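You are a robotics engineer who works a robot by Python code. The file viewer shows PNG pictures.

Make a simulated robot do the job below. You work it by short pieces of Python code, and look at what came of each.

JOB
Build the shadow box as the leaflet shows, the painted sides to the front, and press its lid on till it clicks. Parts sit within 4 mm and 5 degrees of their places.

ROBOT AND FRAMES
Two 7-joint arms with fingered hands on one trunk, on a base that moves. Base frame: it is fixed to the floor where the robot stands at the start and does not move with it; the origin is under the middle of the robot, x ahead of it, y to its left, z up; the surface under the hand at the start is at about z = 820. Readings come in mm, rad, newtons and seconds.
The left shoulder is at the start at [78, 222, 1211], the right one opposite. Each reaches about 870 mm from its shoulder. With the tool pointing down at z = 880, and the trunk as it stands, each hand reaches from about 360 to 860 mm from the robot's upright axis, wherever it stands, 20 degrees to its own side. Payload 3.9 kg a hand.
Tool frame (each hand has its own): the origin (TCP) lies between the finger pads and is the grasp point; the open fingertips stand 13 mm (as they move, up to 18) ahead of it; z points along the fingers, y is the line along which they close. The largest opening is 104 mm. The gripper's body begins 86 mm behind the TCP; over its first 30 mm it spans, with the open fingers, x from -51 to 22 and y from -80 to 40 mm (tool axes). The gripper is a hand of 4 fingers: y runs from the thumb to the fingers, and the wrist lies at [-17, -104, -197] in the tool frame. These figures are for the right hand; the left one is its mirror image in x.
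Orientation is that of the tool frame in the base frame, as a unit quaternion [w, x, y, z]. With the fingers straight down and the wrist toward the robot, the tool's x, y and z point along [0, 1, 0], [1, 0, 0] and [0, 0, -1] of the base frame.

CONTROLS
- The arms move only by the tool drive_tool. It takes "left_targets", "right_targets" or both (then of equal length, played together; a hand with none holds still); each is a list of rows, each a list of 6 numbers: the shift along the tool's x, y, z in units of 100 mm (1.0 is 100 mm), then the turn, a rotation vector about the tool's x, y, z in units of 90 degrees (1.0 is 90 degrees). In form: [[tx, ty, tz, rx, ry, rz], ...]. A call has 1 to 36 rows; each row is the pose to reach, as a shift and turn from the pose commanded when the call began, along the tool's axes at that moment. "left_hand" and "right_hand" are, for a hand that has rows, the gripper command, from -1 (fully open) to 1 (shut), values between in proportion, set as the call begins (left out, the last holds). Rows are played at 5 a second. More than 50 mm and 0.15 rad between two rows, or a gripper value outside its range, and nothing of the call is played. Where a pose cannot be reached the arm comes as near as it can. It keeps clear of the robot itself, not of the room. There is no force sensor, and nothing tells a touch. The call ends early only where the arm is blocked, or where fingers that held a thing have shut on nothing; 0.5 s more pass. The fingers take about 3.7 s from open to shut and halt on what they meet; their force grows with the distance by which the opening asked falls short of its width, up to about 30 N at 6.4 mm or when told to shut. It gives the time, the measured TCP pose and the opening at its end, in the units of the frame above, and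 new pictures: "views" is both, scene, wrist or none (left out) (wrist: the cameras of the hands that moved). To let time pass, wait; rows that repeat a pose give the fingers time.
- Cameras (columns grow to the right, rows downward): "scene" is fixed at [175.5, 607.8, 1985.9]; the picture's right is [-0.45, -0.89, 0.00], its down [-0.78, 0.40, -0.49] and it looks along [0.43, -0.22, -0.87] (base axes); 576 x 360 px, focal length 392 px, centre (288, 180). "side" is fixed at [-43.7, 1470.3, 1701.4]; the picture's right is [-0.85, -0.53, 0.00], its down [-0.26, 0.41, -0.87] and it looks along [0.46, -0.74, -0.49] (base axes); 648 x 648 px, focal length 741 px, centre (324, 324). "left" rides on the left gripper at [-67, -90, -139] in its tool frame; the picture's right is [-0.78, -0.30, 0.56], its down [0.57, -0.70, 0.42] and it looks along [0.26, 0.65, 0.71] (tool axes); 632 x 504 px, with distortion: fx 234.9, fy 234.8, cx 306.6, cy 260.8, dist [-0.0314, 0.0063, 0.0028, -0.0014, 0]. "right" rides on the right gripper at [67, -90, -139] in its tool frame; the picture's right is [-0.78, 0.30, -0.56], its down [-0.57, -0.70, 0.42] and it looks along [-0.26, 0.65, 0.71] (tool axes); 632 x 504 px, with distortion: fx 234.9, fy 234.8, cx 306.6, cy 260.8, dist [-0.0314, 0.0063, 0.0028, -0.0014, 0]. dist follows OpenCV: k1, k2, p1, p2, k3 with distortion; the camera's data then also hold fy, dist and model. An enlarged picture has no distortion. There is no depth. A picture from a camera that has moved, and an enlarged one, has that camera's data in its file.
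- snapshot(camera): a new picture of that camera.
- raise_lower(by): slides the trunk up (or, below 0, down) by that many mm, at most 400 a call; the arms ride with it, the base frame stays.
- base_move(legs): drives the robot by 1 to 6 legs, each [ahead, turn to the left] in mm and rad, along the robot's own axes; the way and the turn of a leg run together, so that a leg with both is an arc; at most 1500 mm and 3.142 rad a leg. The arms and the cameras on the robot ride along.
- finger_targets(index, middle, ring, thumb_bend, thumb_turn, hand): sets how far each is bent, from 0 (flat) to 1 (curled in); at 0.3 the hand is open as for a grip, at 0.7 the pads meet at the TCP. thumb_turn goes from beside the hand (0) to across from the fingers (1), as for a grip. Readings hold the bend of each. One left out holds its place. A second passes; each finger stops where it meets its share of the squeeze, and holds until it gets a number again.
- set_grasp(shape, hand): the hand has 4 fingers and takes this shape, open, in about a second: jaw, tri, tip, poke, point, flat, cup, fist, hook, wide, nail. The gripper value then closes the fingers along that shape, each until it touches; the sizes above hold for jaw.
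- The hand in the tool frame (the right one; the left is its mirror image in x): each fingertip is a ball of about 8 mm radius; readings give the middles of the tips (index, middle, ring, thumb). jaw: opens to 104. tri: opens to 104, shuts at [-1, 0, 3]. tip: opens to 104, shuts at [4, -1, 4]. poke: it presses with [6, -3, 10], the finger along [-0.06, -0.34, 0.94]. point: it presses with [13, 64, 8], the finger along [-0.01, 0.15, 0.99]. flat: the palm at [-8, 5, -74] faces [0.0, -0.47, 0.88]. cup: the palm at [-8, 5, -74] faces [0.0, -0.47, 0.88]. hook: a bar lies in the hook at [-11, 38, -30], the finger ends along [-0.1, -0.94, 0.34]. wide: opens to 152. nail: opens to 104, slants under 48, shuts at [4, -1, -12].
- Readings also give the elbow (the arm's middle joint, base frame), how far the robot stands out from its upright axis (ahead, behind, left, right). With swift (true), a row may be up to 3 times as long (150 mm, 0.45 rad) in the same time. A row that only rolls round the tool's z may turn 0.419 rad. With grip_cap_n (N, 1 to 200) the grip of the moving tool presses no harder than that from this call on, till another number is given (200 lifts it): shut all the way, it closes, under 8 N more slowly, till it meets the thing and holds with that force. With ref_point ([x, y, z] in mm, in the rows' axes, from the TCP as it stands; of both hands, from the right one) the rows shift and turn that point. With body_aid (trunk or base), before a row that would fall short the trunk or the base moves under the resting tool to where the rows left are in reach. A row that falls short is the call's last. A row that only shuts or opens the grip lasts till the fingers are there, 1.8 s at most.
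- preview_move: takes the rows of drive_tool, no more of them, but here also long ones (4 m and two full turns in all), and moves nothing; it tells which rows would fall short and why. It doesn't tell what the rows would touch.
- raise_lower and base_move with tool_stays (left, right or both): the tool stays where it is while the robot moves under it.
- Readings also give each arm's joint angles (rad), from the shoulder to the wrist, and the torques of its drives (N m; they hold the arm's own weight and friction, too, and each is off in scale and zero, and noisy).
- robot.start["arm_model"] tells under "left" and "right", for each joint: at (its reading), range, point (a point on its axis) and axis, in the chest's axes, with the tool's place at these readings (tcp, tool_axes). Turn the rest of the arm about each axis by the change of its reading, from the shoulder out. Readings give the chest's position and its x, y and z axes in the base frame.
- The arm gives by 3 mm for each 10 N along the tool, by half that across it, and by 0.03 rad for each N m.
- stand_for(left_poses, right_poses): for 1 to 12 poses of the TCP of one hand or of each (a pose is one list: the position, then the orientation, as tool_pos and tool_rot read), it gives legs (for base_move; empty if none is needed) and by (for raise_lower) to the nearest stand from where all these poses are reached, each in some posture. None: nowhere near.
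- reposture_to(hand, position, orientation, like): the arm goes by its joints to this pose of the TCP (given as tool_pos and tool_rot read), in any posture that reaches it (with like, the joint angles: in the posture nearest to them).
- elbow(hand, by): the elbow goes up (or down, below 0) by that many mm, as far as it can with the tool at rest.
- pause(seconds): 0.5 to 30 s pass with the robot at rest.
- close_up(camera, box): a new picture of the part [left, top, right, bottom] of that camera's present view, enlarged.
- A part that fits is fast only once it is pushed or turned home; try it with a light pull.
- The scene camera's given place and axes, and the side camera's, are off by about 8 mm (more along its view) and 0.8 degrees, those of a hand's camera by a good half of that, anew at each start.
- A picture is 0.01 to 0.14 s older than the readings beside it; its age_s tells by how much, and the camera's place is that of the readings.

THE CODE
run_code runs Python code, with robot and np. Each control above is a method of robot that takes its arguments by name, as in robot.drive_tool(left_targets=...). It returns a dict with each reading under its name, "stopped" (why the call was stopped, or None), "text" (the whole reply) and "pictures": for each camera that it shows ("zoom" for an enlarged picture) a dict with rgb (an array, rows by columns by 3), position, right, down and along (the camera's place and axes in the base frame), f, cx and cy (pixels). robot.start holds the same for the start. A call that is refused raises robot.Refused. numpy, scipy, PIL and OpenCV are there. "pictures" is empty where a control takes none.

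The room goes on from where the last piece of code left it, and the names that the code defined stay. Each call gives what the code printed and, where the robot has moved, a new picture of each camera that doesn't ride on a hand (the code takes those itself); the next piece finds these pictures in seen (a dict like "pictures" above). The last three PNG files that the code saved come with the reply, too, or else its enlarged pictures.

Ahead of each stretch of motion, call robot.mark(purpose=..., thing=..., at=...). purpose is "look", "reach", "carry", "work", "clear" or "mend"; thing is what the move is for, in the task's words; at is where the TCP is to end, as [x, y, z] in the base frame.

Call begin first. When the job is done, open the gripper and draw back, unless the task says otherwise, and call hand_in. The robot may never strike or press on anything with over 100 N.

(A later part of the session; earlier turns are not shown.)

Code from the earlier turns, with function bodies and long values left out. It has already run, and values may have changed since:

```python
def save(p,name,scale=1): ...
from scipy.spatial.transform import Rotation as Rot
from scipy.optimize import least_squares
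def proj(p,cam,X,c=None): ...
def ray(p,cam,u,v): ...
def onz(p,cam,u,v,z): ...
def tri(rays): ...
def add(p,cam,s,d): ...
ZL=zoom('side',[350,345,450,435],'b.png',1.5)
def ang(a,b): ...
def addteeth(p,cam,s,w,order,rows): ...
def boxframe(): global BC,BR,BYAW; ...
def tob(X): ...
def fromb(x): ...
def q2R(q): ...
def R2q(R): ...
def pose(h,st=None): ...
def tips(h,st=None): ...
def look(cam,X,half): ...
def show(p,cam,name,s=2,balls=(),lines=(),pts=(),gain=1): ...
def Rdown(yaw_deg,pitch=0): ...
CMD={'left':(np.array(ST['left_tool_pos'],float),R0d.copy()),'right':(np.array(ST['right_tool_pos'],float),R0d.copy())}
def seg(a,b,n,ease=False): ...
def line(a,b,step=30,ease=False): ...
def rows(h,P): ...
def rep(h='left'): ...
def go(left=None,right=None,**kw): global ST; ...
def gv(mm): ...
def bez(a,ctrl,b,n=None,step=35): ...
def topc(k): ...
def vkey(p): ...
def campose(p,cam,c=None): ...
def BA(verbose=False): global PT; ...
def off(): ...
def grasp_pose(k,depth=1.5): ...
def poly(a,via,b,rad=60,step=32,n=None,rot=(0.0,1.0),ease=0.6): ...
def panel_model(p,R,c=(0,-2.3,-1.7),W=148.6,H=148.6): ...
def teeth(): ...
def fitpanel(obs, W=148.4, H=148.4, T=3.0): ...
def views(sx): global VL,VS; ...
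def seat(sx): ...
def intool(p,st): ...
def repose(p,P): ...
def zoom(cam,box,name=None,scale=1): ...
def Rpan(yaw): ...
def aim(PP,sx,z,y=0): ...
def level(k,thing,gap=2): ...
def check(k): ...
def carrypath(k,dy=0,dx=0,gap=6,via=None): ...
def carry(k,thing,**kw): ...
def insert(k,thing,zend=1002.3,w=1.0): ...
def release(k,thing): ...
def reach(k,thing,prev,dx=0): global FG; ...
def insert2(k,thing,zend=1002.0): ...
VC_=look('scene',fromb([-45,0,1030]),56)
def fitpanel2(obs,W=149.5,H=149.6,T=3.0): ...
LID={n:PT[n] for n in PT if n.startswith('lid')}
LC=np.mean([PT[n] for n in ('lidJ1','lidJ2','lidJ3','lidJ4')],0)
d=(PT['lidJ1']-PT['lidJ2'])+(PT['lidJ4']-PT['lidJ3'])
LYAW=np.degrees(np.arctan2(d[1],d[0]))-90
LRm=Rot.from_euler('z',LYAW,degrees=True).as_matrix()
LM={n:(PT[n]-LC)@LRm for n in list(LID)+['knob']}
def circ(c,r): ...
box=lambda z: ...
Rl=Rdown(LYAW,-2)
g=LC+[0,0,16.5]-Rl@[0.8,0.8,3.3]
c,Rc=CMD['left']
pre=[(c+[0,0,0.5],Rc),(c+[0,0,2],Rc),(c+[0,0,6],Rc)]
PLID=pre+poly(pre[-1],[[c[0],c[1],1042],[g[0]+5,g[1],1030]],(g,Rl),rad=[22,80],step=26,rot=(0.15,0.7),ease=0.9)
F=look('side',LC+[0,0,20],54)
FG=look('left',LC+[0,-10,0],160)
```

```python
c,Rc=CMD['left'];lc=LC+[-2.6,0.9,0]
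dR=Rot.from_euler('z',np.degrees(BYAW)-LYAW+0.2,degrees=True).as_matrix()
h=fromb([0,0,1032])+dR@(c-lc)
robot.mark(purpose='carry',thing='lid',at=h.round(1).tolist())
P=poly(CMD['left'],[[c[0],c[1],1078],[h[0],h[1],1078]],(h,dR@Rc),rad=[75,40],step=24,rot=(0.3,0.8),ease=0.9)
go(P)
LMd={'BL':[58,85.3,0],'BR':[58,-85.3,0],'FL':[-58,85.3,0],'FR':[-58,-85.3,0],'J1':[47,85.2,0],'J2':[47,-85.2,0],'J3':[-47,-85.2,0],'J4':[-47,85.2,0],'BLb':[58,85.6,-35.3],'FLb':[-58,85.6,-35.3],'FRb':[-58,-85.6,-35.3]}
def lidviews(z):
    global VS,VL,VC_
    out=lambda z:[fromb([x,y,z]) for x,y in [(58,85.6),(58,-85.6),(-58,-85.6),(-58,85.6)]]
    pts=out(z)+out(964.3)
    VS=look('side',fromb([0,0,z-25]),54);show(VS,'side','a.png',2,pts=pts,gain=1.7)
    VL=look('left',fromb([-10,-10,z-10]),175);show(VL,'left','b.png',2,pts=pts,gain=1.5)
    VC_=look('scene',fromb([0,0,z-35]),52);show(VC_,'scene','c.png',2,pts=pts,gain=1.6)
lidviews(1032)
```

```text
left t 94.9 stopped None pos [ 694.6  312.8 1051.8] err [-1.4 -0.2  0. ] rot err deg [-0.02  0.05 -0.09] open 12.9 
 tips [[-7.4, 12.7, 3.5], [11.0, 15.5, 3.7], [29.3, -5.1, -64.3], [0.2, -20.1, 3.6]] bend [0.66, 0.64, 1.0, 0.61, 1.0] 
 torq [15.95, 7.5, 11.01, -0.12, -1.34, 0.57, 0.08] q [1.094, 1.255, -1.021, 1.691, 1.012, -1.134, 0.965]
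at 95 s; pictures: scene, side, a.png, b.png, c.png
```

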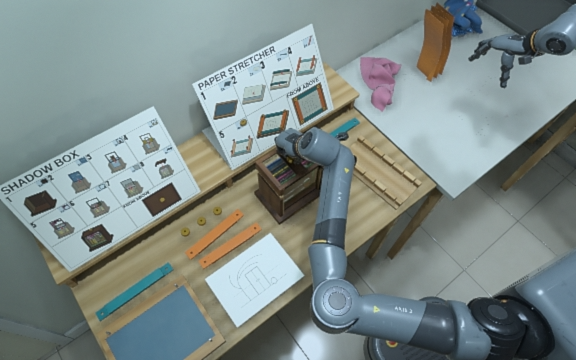

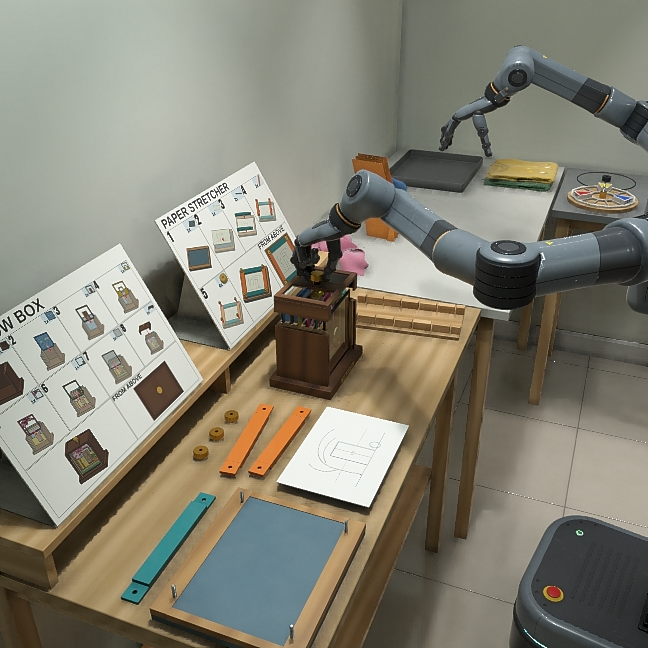

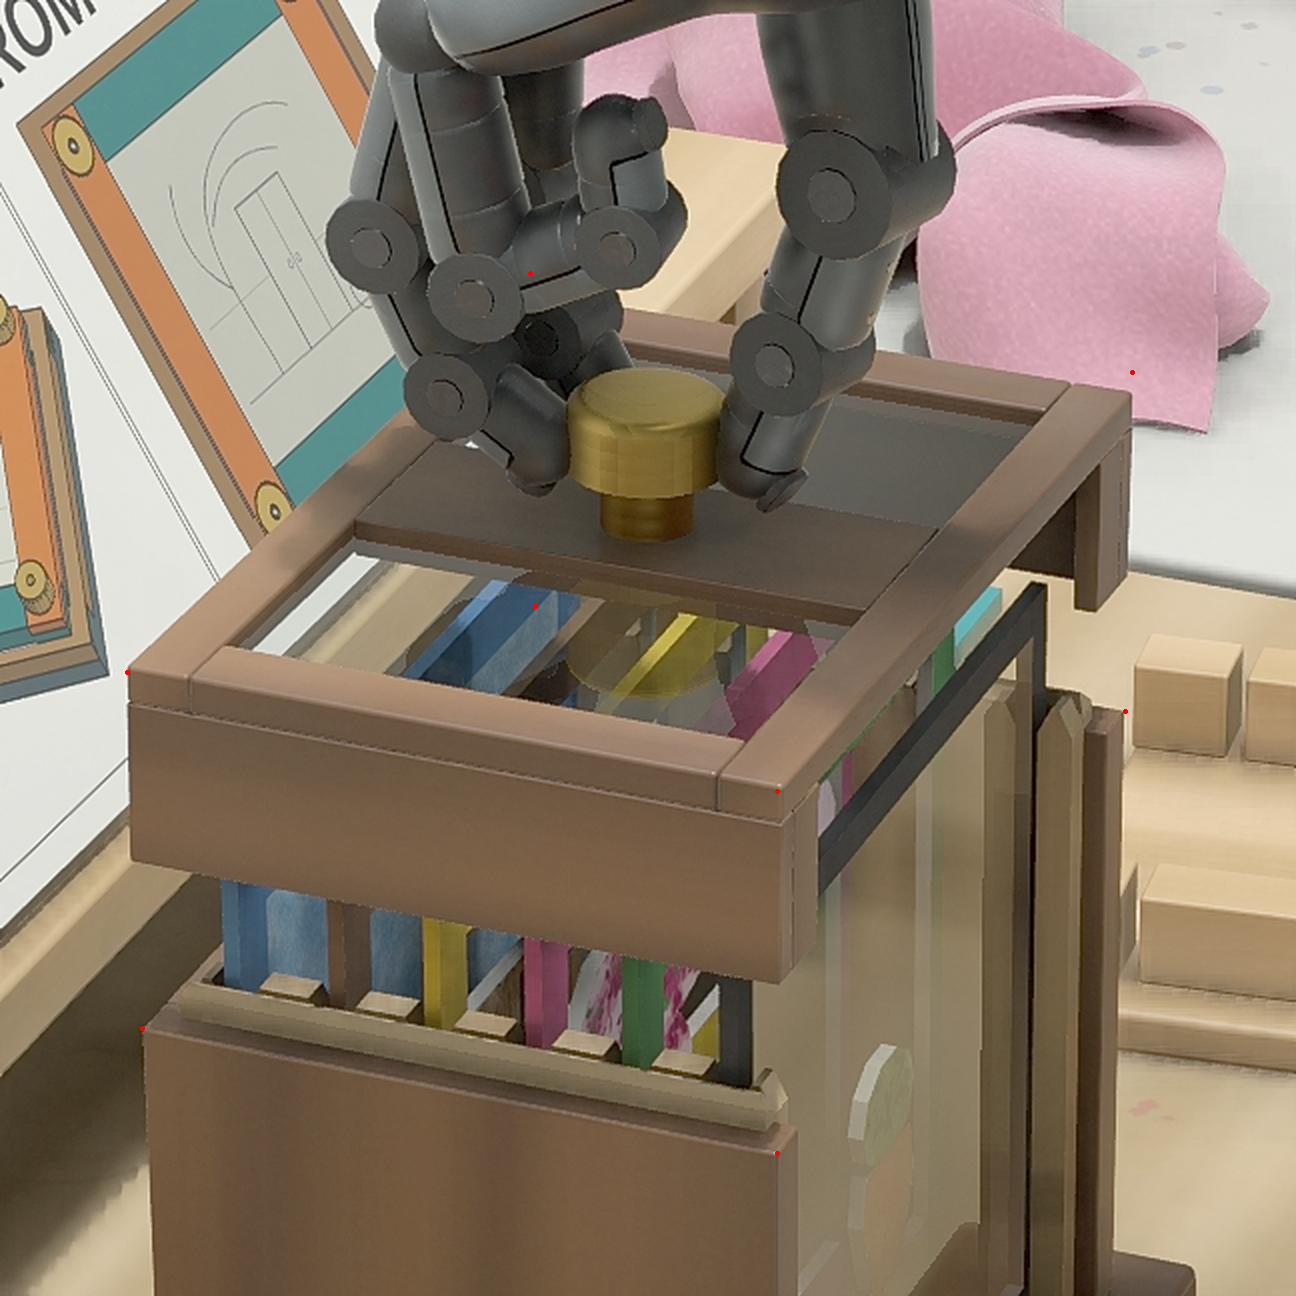

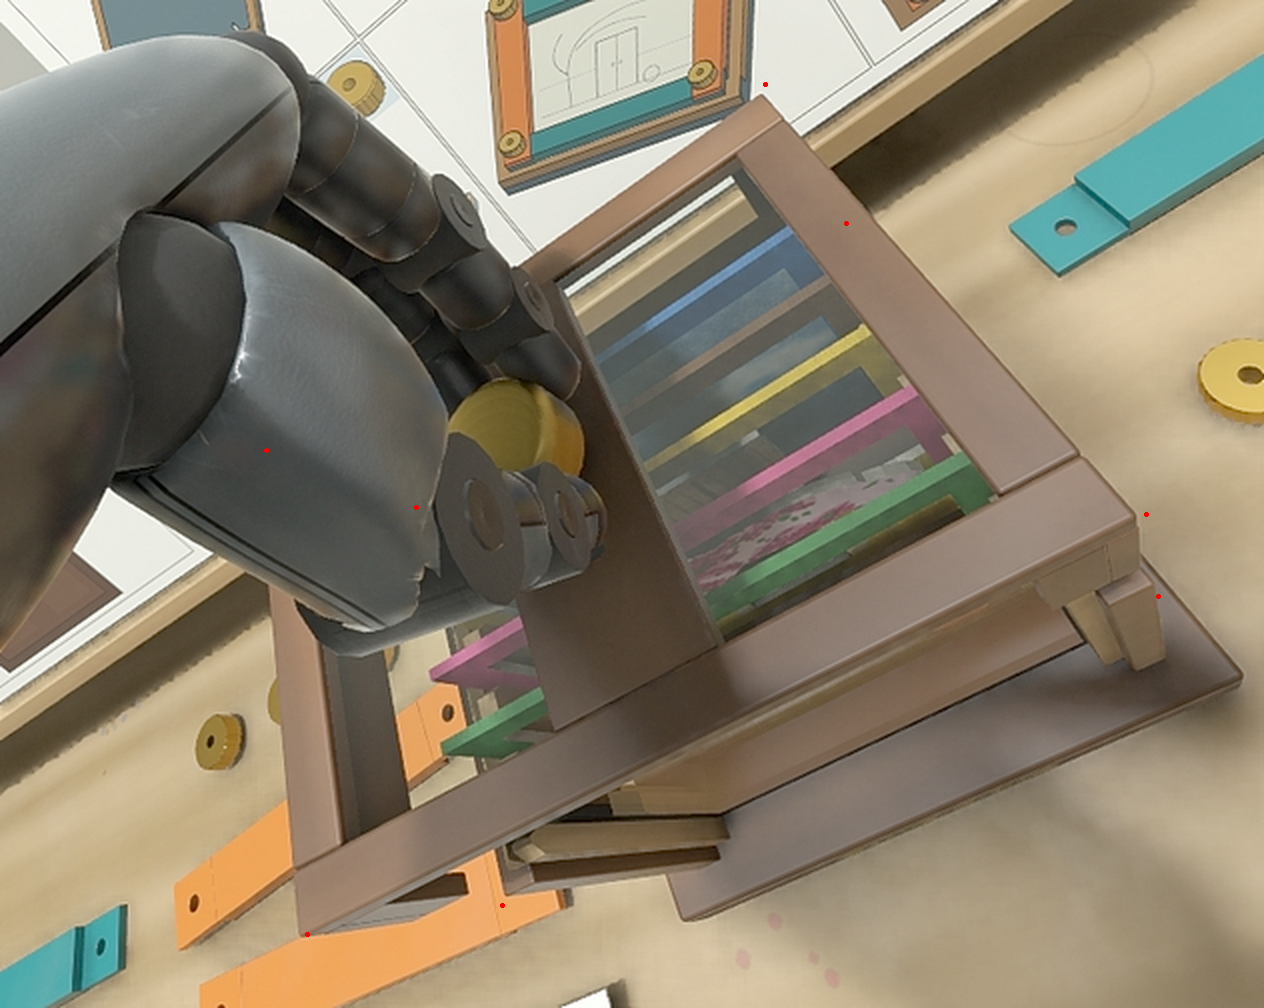

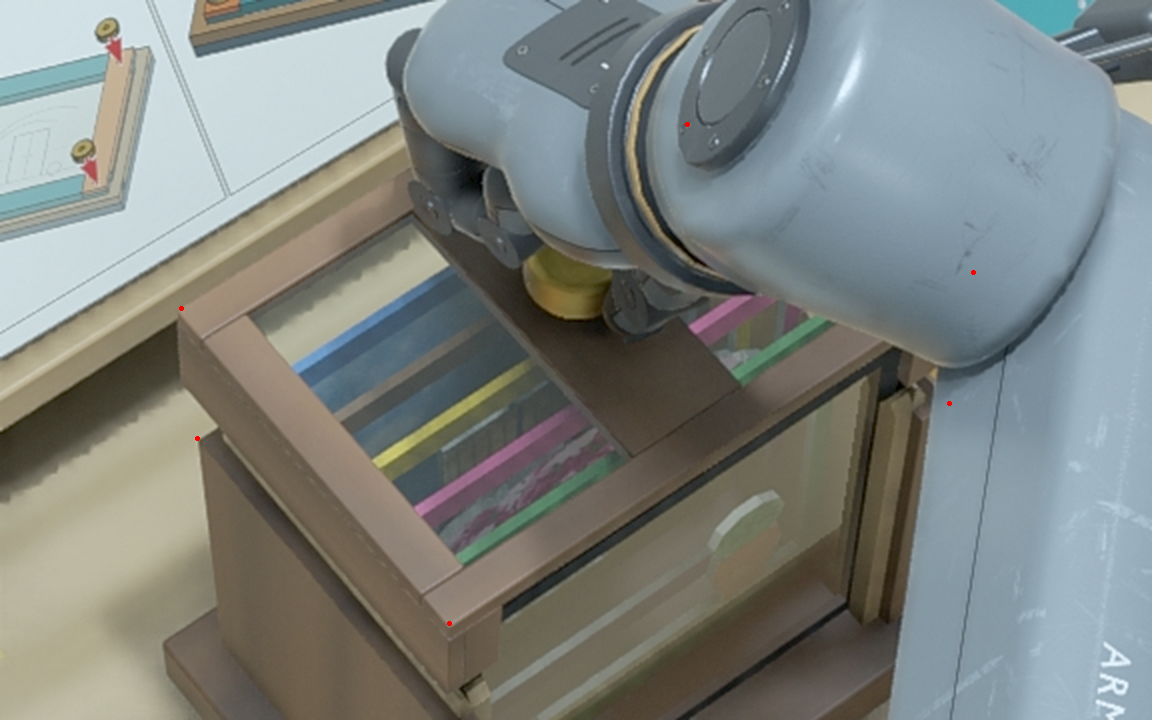

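```python
def fitlid(obs,z):
    def res(x):
        R=BR@Rot.from_rotvec(x[3:6]).as_matrix();r=[]
        for p,cam,s,d in obs:
            for n,uv in d.items():
                X=fromb(x[:3])+R@LMd[n] if n in LMd else PT[n]
                r+=list(proj(p,cam,X-(x[6:] if cam=='left' else 0))[0]-np.array(uv)/s)
        return np.r_[r,x[6:]*0.5]
    s=least_squares(res,np.r_[0,0,z,np.zeros(6)],x_scale=[1,1,1,.01,.01,.01,1,1,1])
    print('lid top',s.x[:3].round(2),'rot deg',np.degrees(s.x[3:6]).round(2),'hand off',s.x[6:].round(1),'res',np.round(s.fun,1))
    return fromb(s.x[:3]),BR@Rot.from_rotvec(s.x[3:6]).as_matrix()
PP=fitlid([(VS,'side',2,dict(BL=(128,671),FL=(779,790),FR=(1131,393),J1=(189,681),J3=(1070,383),J4=(718,778),BLb=(131,860),FLb=(781,984))),(VL,'left',2,dict(BR=(759,93),FR=(1137,519),FL=(300,937),J2=(783,120),J3=(1080,455),J4=(294,870))),(VC_,'scene',2,dict(BL=(178,314),FL=(448,628),J1=(203,339),J4=(423,595)))],1032)
print(aim(PP,0,PP[0][2])[0]-CMD['left'][0])
```

```text
lid top [  -0.63    1.86 1031.21] rot deg [ 1.43 -0.17  0.31] hand off [-1.1  0.6 -0.4] res [ 0.3 -0.3  0.9 -0.1 -0.8 -0.2  0.2  0.1  0.4  0.1 -0.2  0.   0.9  0.4 -1.6 -0.   1.   0.  -0.7 -0.5 -0.2 -0.1  0.  -0.6  0.1  0.5  0.2  0.8 -0.1 -1.   0.3
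 -0.5 -0.1  0.8 -0.3  0.5 -0.5  0.3 -0.2]
[ 0.90309968 -1.21623962  0.0872234 ]
at 95 s; pictures: none, as the robot has not moved
```

```python
A=aim(PP,0,1024);E=aim(PP,0,1001.5)
robot.mark(purpose='carry',thing='lid',at=E[0].round(1).tolist())
go([A]+[(A[0]+(E[0]-A[0])*u,A[1]) for u in (.4,.7,.88,1)])
lidviews(999.6)
```

```text
left t 96.3 stopped None pos [ 696.7  310.5 1026.7] err [-0.2 -1.3  4.6] rot err deg [ 0.07 -0.23  0.12] open 13.6 
 tips [[-7.2, 11.3, 5.2], [11.0, 15.5, 3.7], [29.3, -5.1, -64.3], [-0.5, -20.0, 3.1]] bend [0.66, 0.64, 1.0, 0.61, 1.0] 
 torq [12.25, 5.73, 8.3, 0.14, -0.79, 0.31, 0.06] q [1.058, 1.244, -1.047, 1.679, 0.99, -1.065, 0.993]
at 96 s; pictures: scene, side, a.png, b.png, c.png
```

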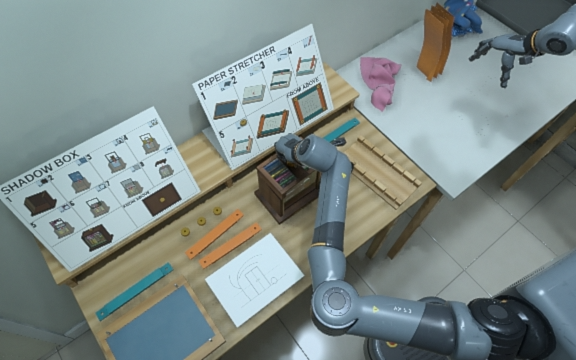

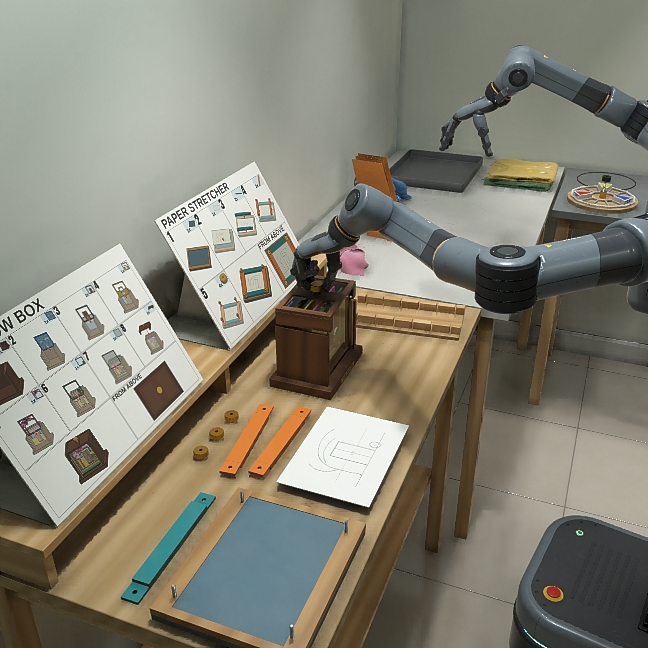

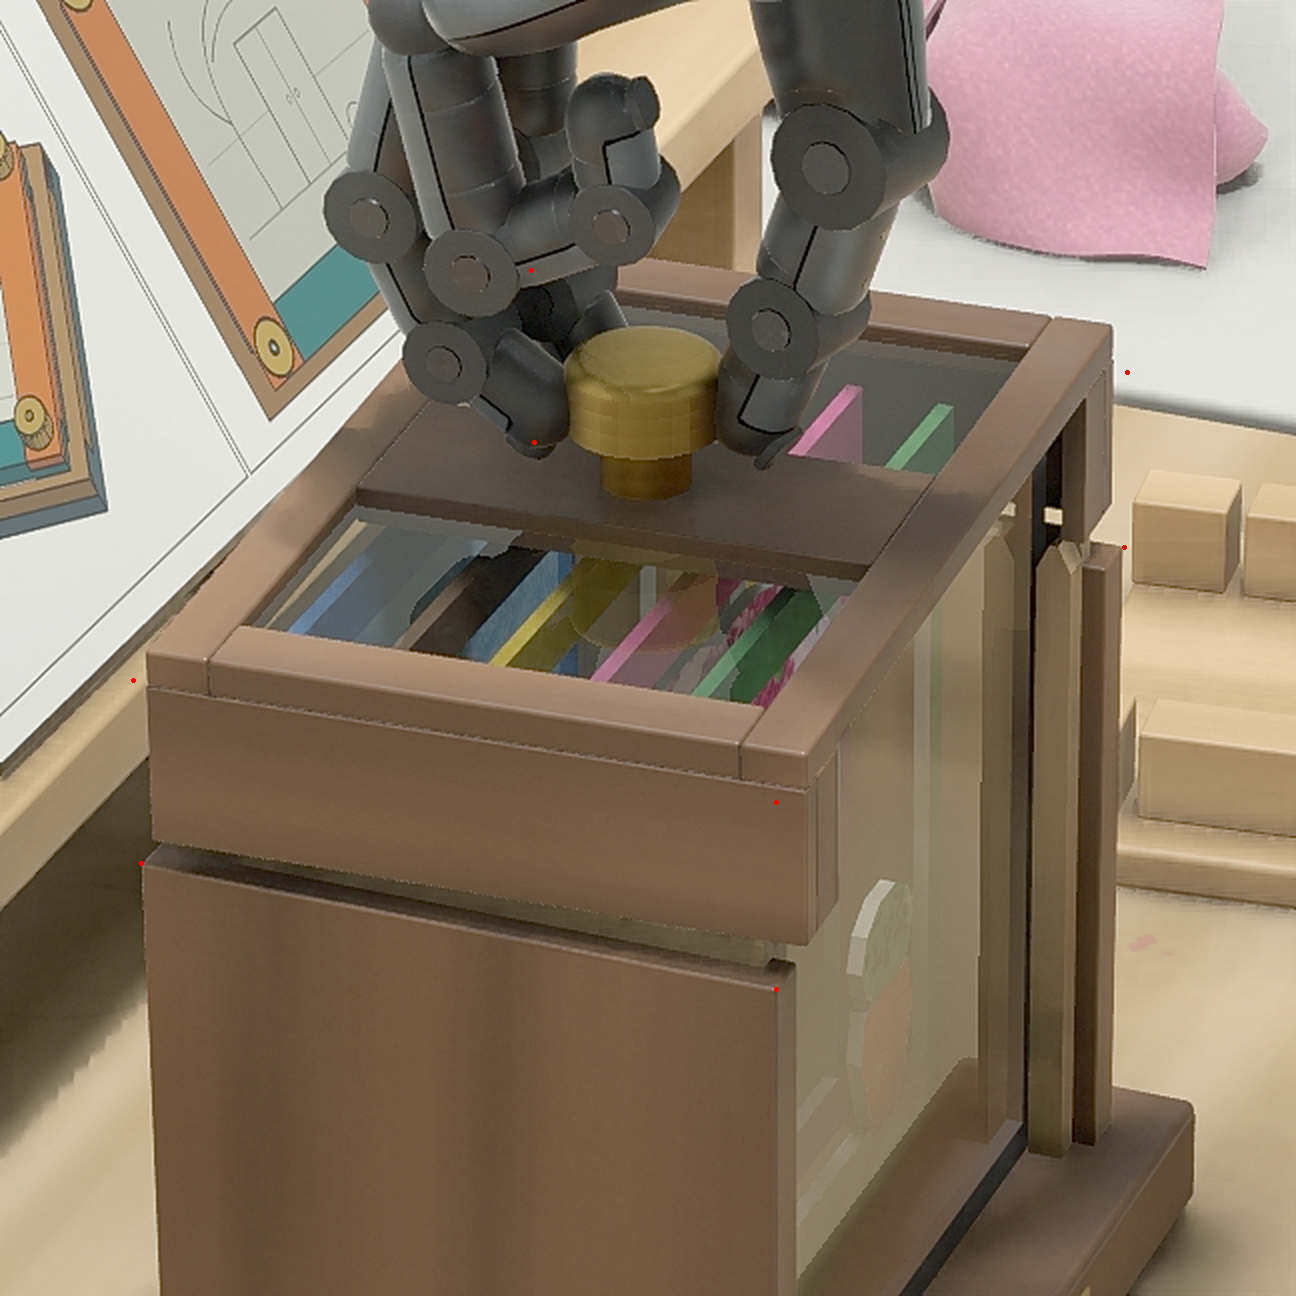

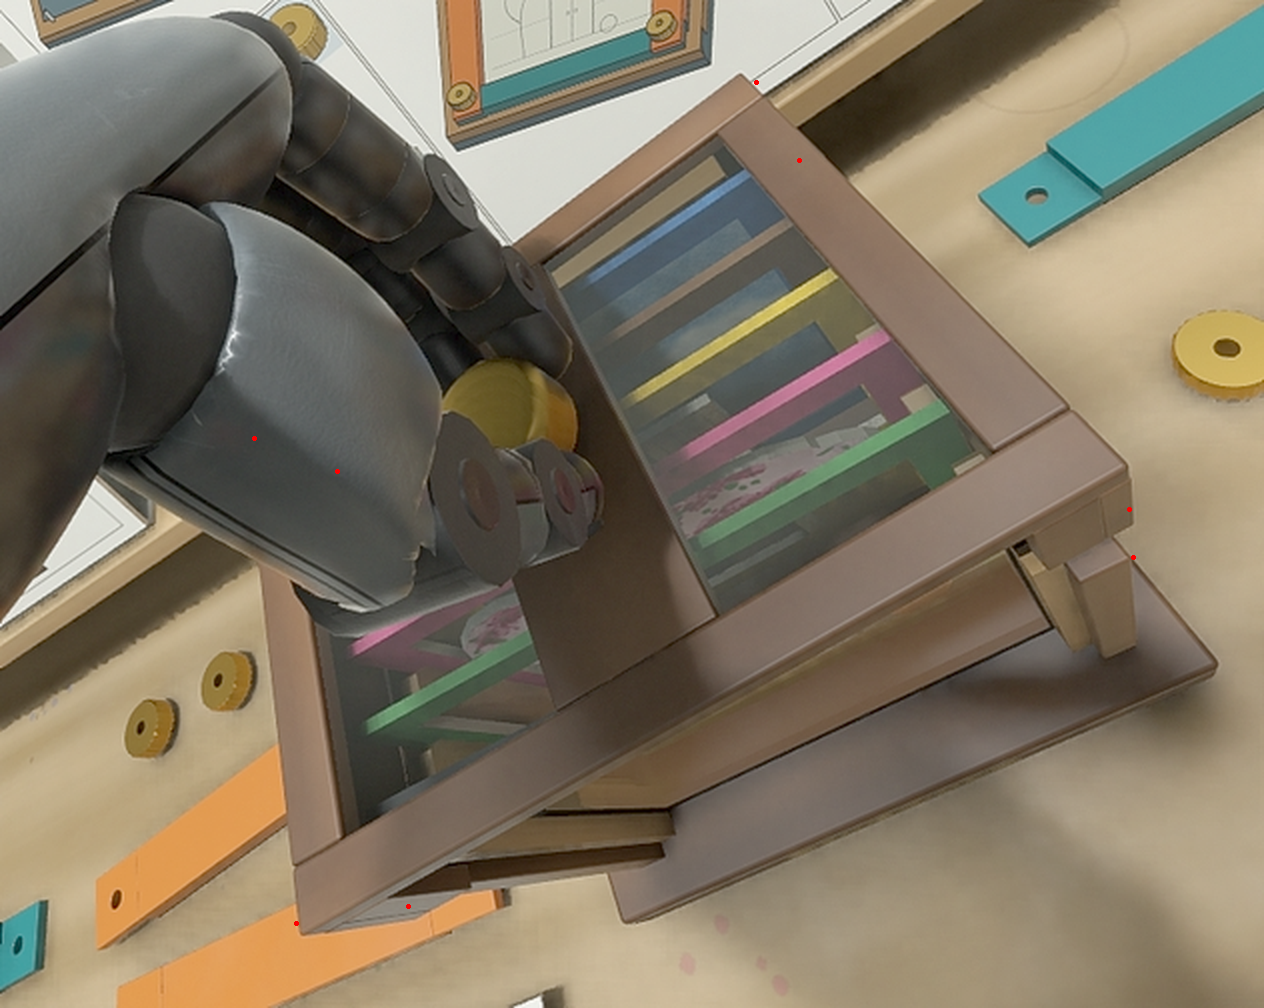

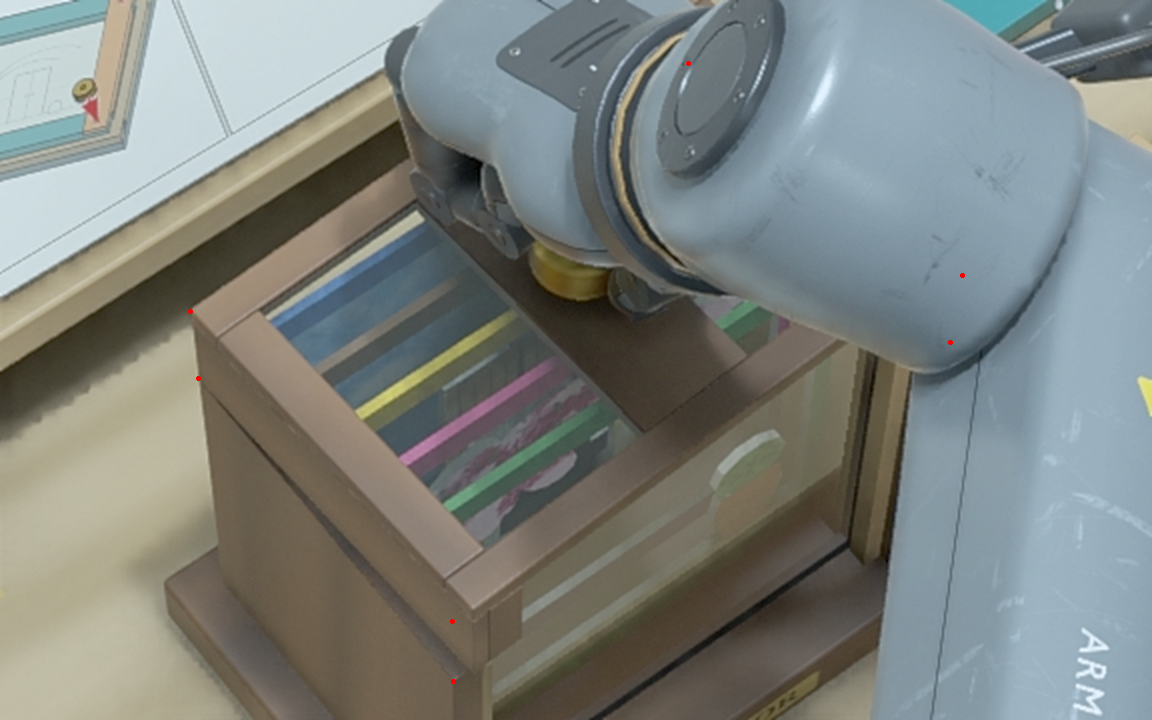

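```python
VLr=repose(dict(VL),(CMD['left'][0]+[-0.5,0,4.3],CMD['left'][1]))
PP=fitlid([(VS,'side',2,dict(BL=(147,650),FL=(806,757),FR=(1112,324),J1=(209,659),J3=(1052,316),J4=(741,746),BLb=(153,840),FLb=(808,946))),(VLr,'left',2,dict(BR=(738,73),FR=(1127,467),FL=(303,935),J2=(763,97),J3=(1070,409),J4=(296,868))),(VC_,'scene',2,dict(BL=(192,313),FL=(473,613),J1=(216,339),J4=(446,581)))],1006)
print(aim(PP,0,PP[0][2])[0]-CMD['left'][0])
```

```text
lid top [   0.08   -0.34 1006.89] rot deg [0.07 0.3  2.6 ] hand off [-0.4  0.7  0.8] res [ 0.6  0.9 -0.5 -0.4  0.2  0.5  0.2  1.1  0.8  0.5  0.3 -0.1  1.4 -1.3 -1.3 -0.6  0.2 -0.3 -0.1 -0.5  0.6  0.6 -0.8 -0.3 -0.4 -0.2  0.5  0.8 -0.5 -0.7 -0.9
 -1.   0.5 -0.1 -1.   0.2 -0.2  0.3  0.4]
[-0.35133388  0.21293264  0.01395242]
at 96 s; pictures: none, as the robot has not moved
```

```python
A=aim(PP,0,PP[0][2]+7);c,Rc=CMD['left']
robot.mark(purpose='mend',thing='lid',at=A[0].round(1).tolist())
go([(c+[0,0,6],Rc),A])
lidviews(1008.5)
```

```text
left t 97.2 stopped None pos [ 695.7  311.4 1029.5] err [-0.9 -0.6  0.3] rot err deg [-0.26 -0.07 -0.13] open 12.8 
 tips [[-7.2, 11.3, 5.2], [11.0, 15.5, 3.7], [29.3, -5.1, -64.3], [-0.5, -20.0, 3.1]] bend [0.66, 0.64, 1.0, 0.61, 1.0] 
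 torq [16.29, 6.92, 11.26, -0.56, -1.22, 0.53, 0.01] q [1.052, 1.264, -1.033, 1.688, 1.023, -1.037, 0.935]
at 97 s; pictures: scene, side, a.png, b.png, c.png
```

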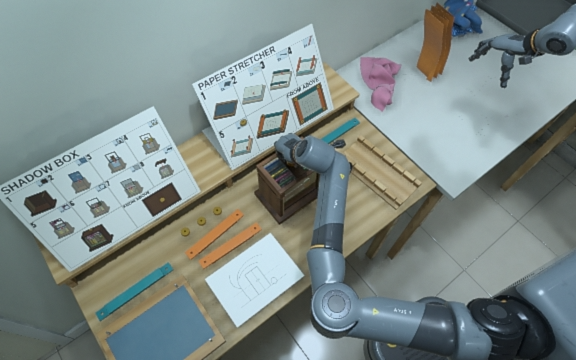

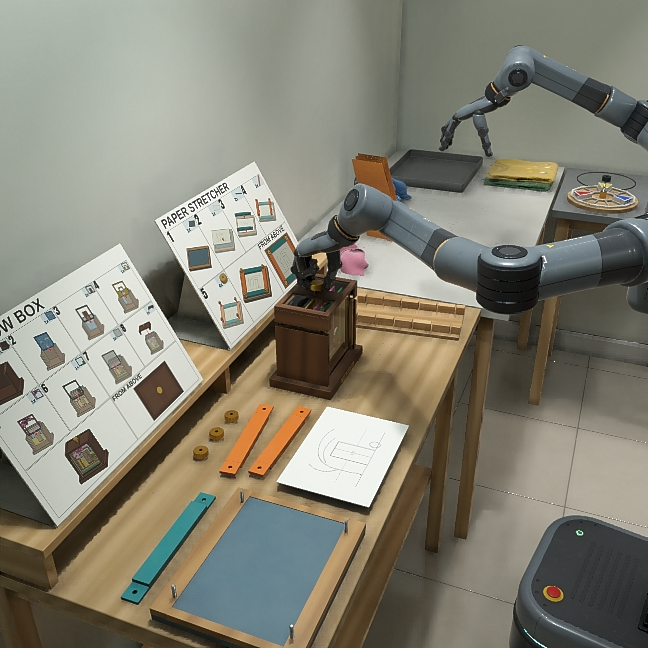

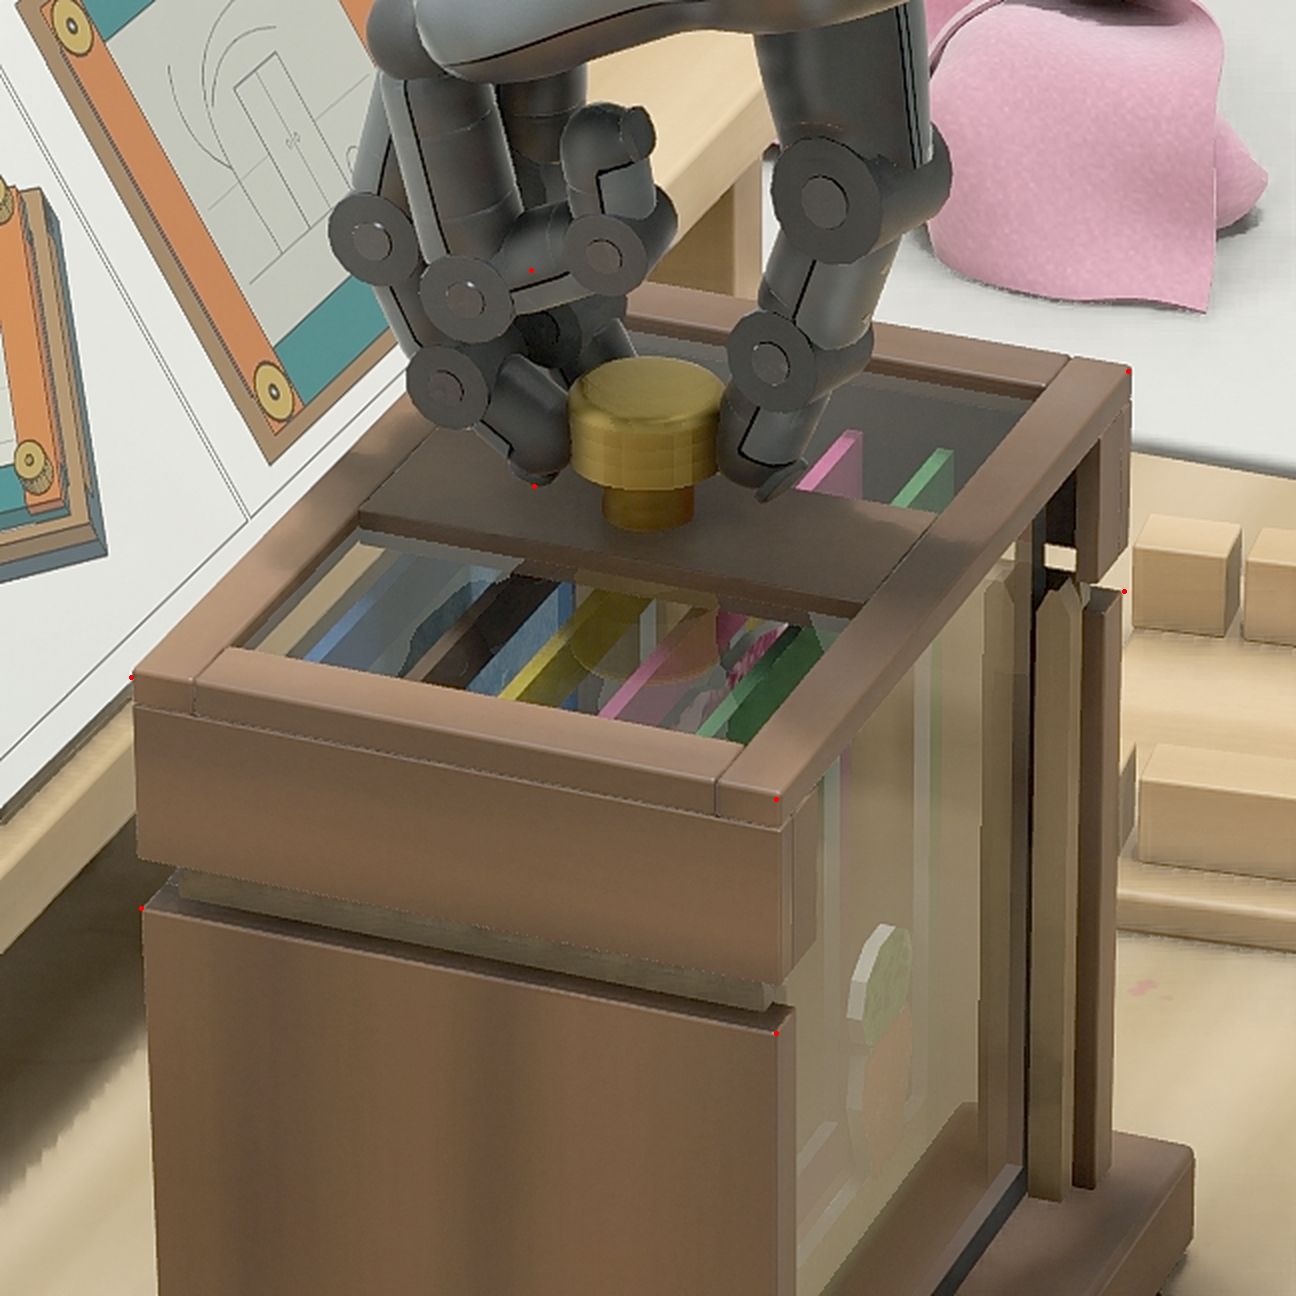

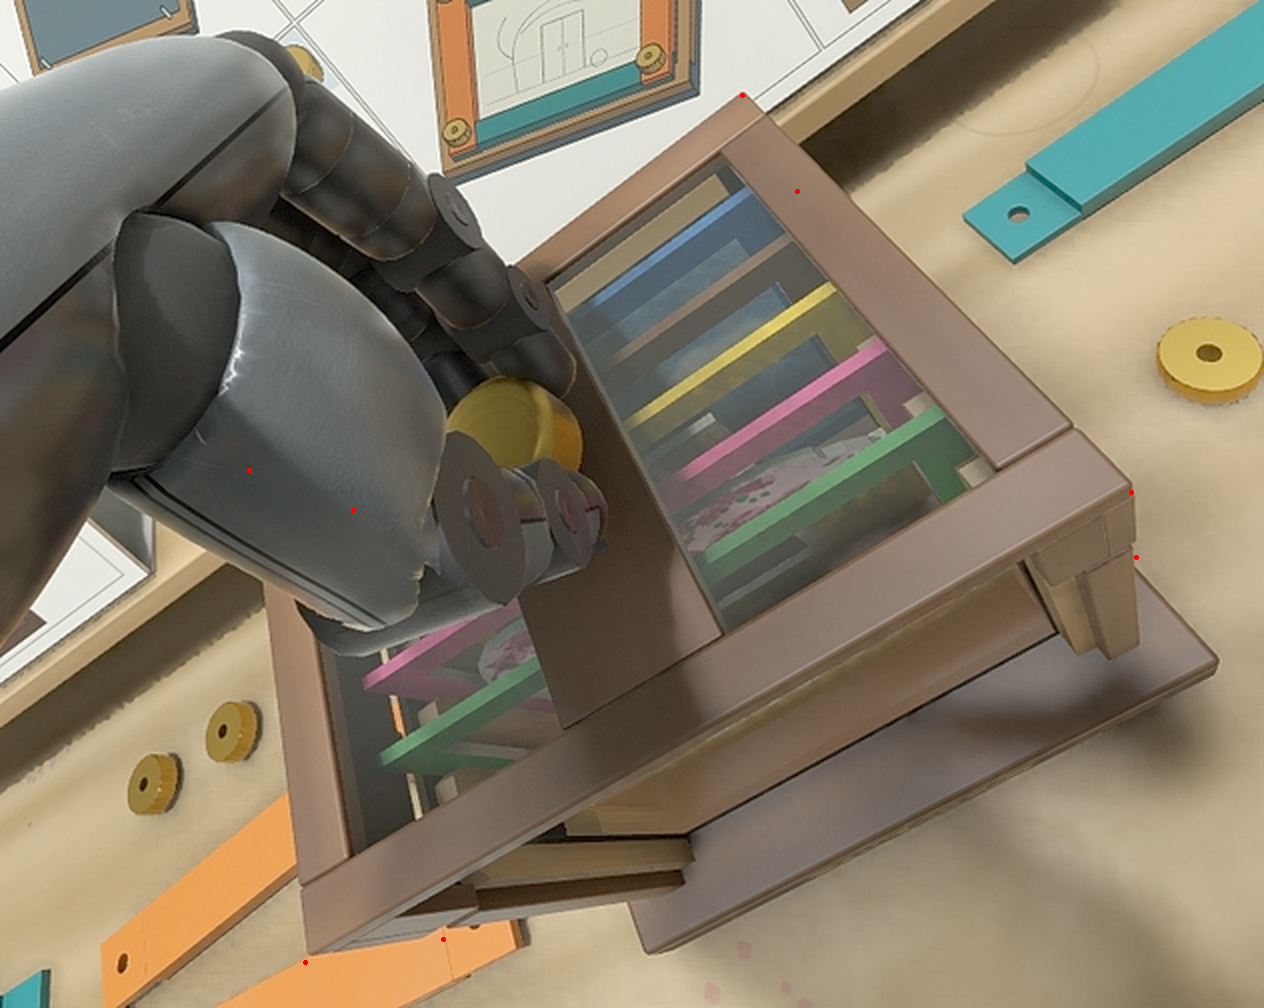

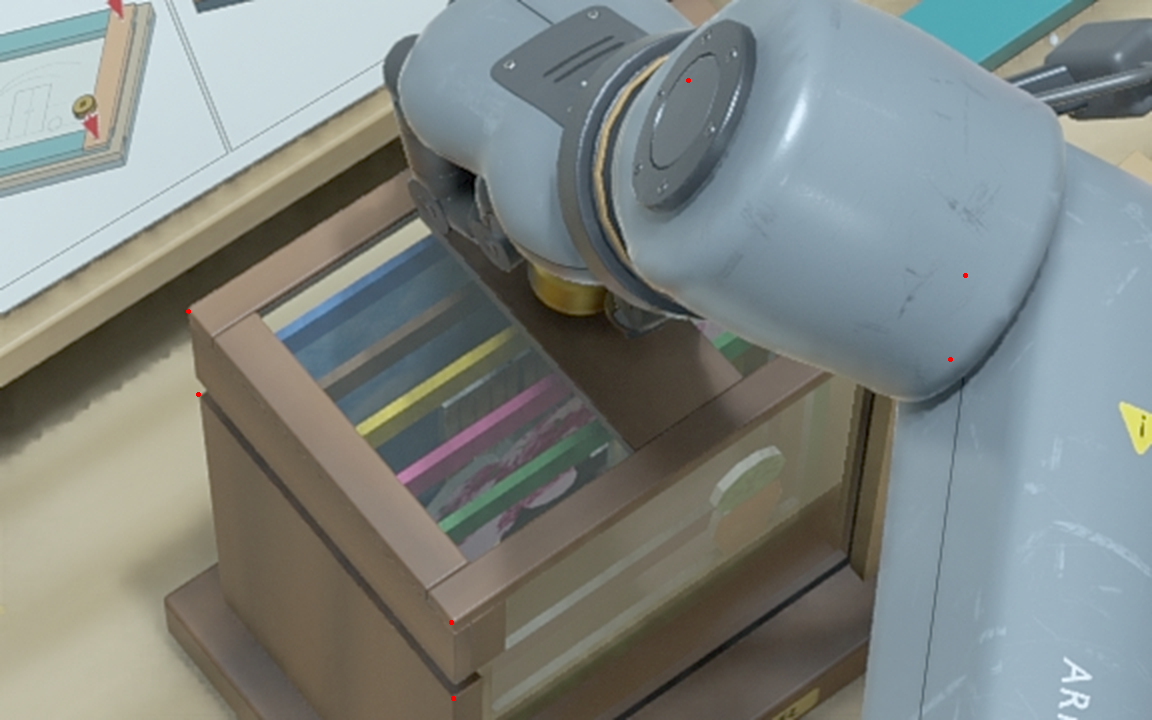

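```python
PP=fitlid([(VS,'side',2,dict(BL=(133,672),FL=(779,796),FR=(1132,366),J1=(194,682),J3=(1070,355),J4=(717,783),BLb=(139,859),FLb=(781,987))),(VL,'left',2,dict(BR=(742,92),FR=(1132,486),FL=(307,955),J2=(766,115),J3=(1074,426),J4=(301,888))),(VC_,'scene',2,dict(BL=(189,311),FL=(453,621),J1=(214,336),J4=(427,590)))],1009)
c,Rc=CMD['left'];d=BR@[0.3,0,0]
robot.mark(purpose='carry',thing='lid',at=(c+d-[0,0,10.5]).round(1).tolist())
go([(c+d-[0,0,z],Rc) for z in (3.5,7,10.5)])
lidviews(999.6)
```

```text
lid top [  -0.37    0.06 1009.6 ] rot deg [-0.22 -0.07 -0.04] hand off [-1.2  0.8  0.5] res [ 0.5  0.5 -0.3 -0.4 -0.7  0.1 -0.1  1.   1.2  0.8 -0.5  0.1  1.  -0.6 -1.5 -1.7 -0.  -0.9 -0.3 -0.4  0.8  0.3 -0.5 -0.4 -0.2  0.8  0.1  0.5  0.2 -0.7  0.
  0.2 -0.1  1.   0.3  0.2 -0.6  0.4  0.2]
left t 98.1 stopped None pos [ 697.2  312.1 1022.5] err [0.3 0.  3.8] rot err deg [-0.18 -0.14  0.03] open 12.9 
 tips [[-7.2, 11.3, 5.2], [11.0, 15.5, 3.7], [29.3, -5.1, -64.3], [-0.5, -20.0, 3.1]] bend [0.66, 0.64, 1.0, 0.61, 1.0] 
 torq [14.05, 6.56, 9.52, 0.29, -1.07, 0.44, 0.11] q [1.04, 1.251, -1.038, 1.677, 1.007, -1.023, 0.941]
at 98 s; pictures: scene, side, a.png, b.png, c.png
```

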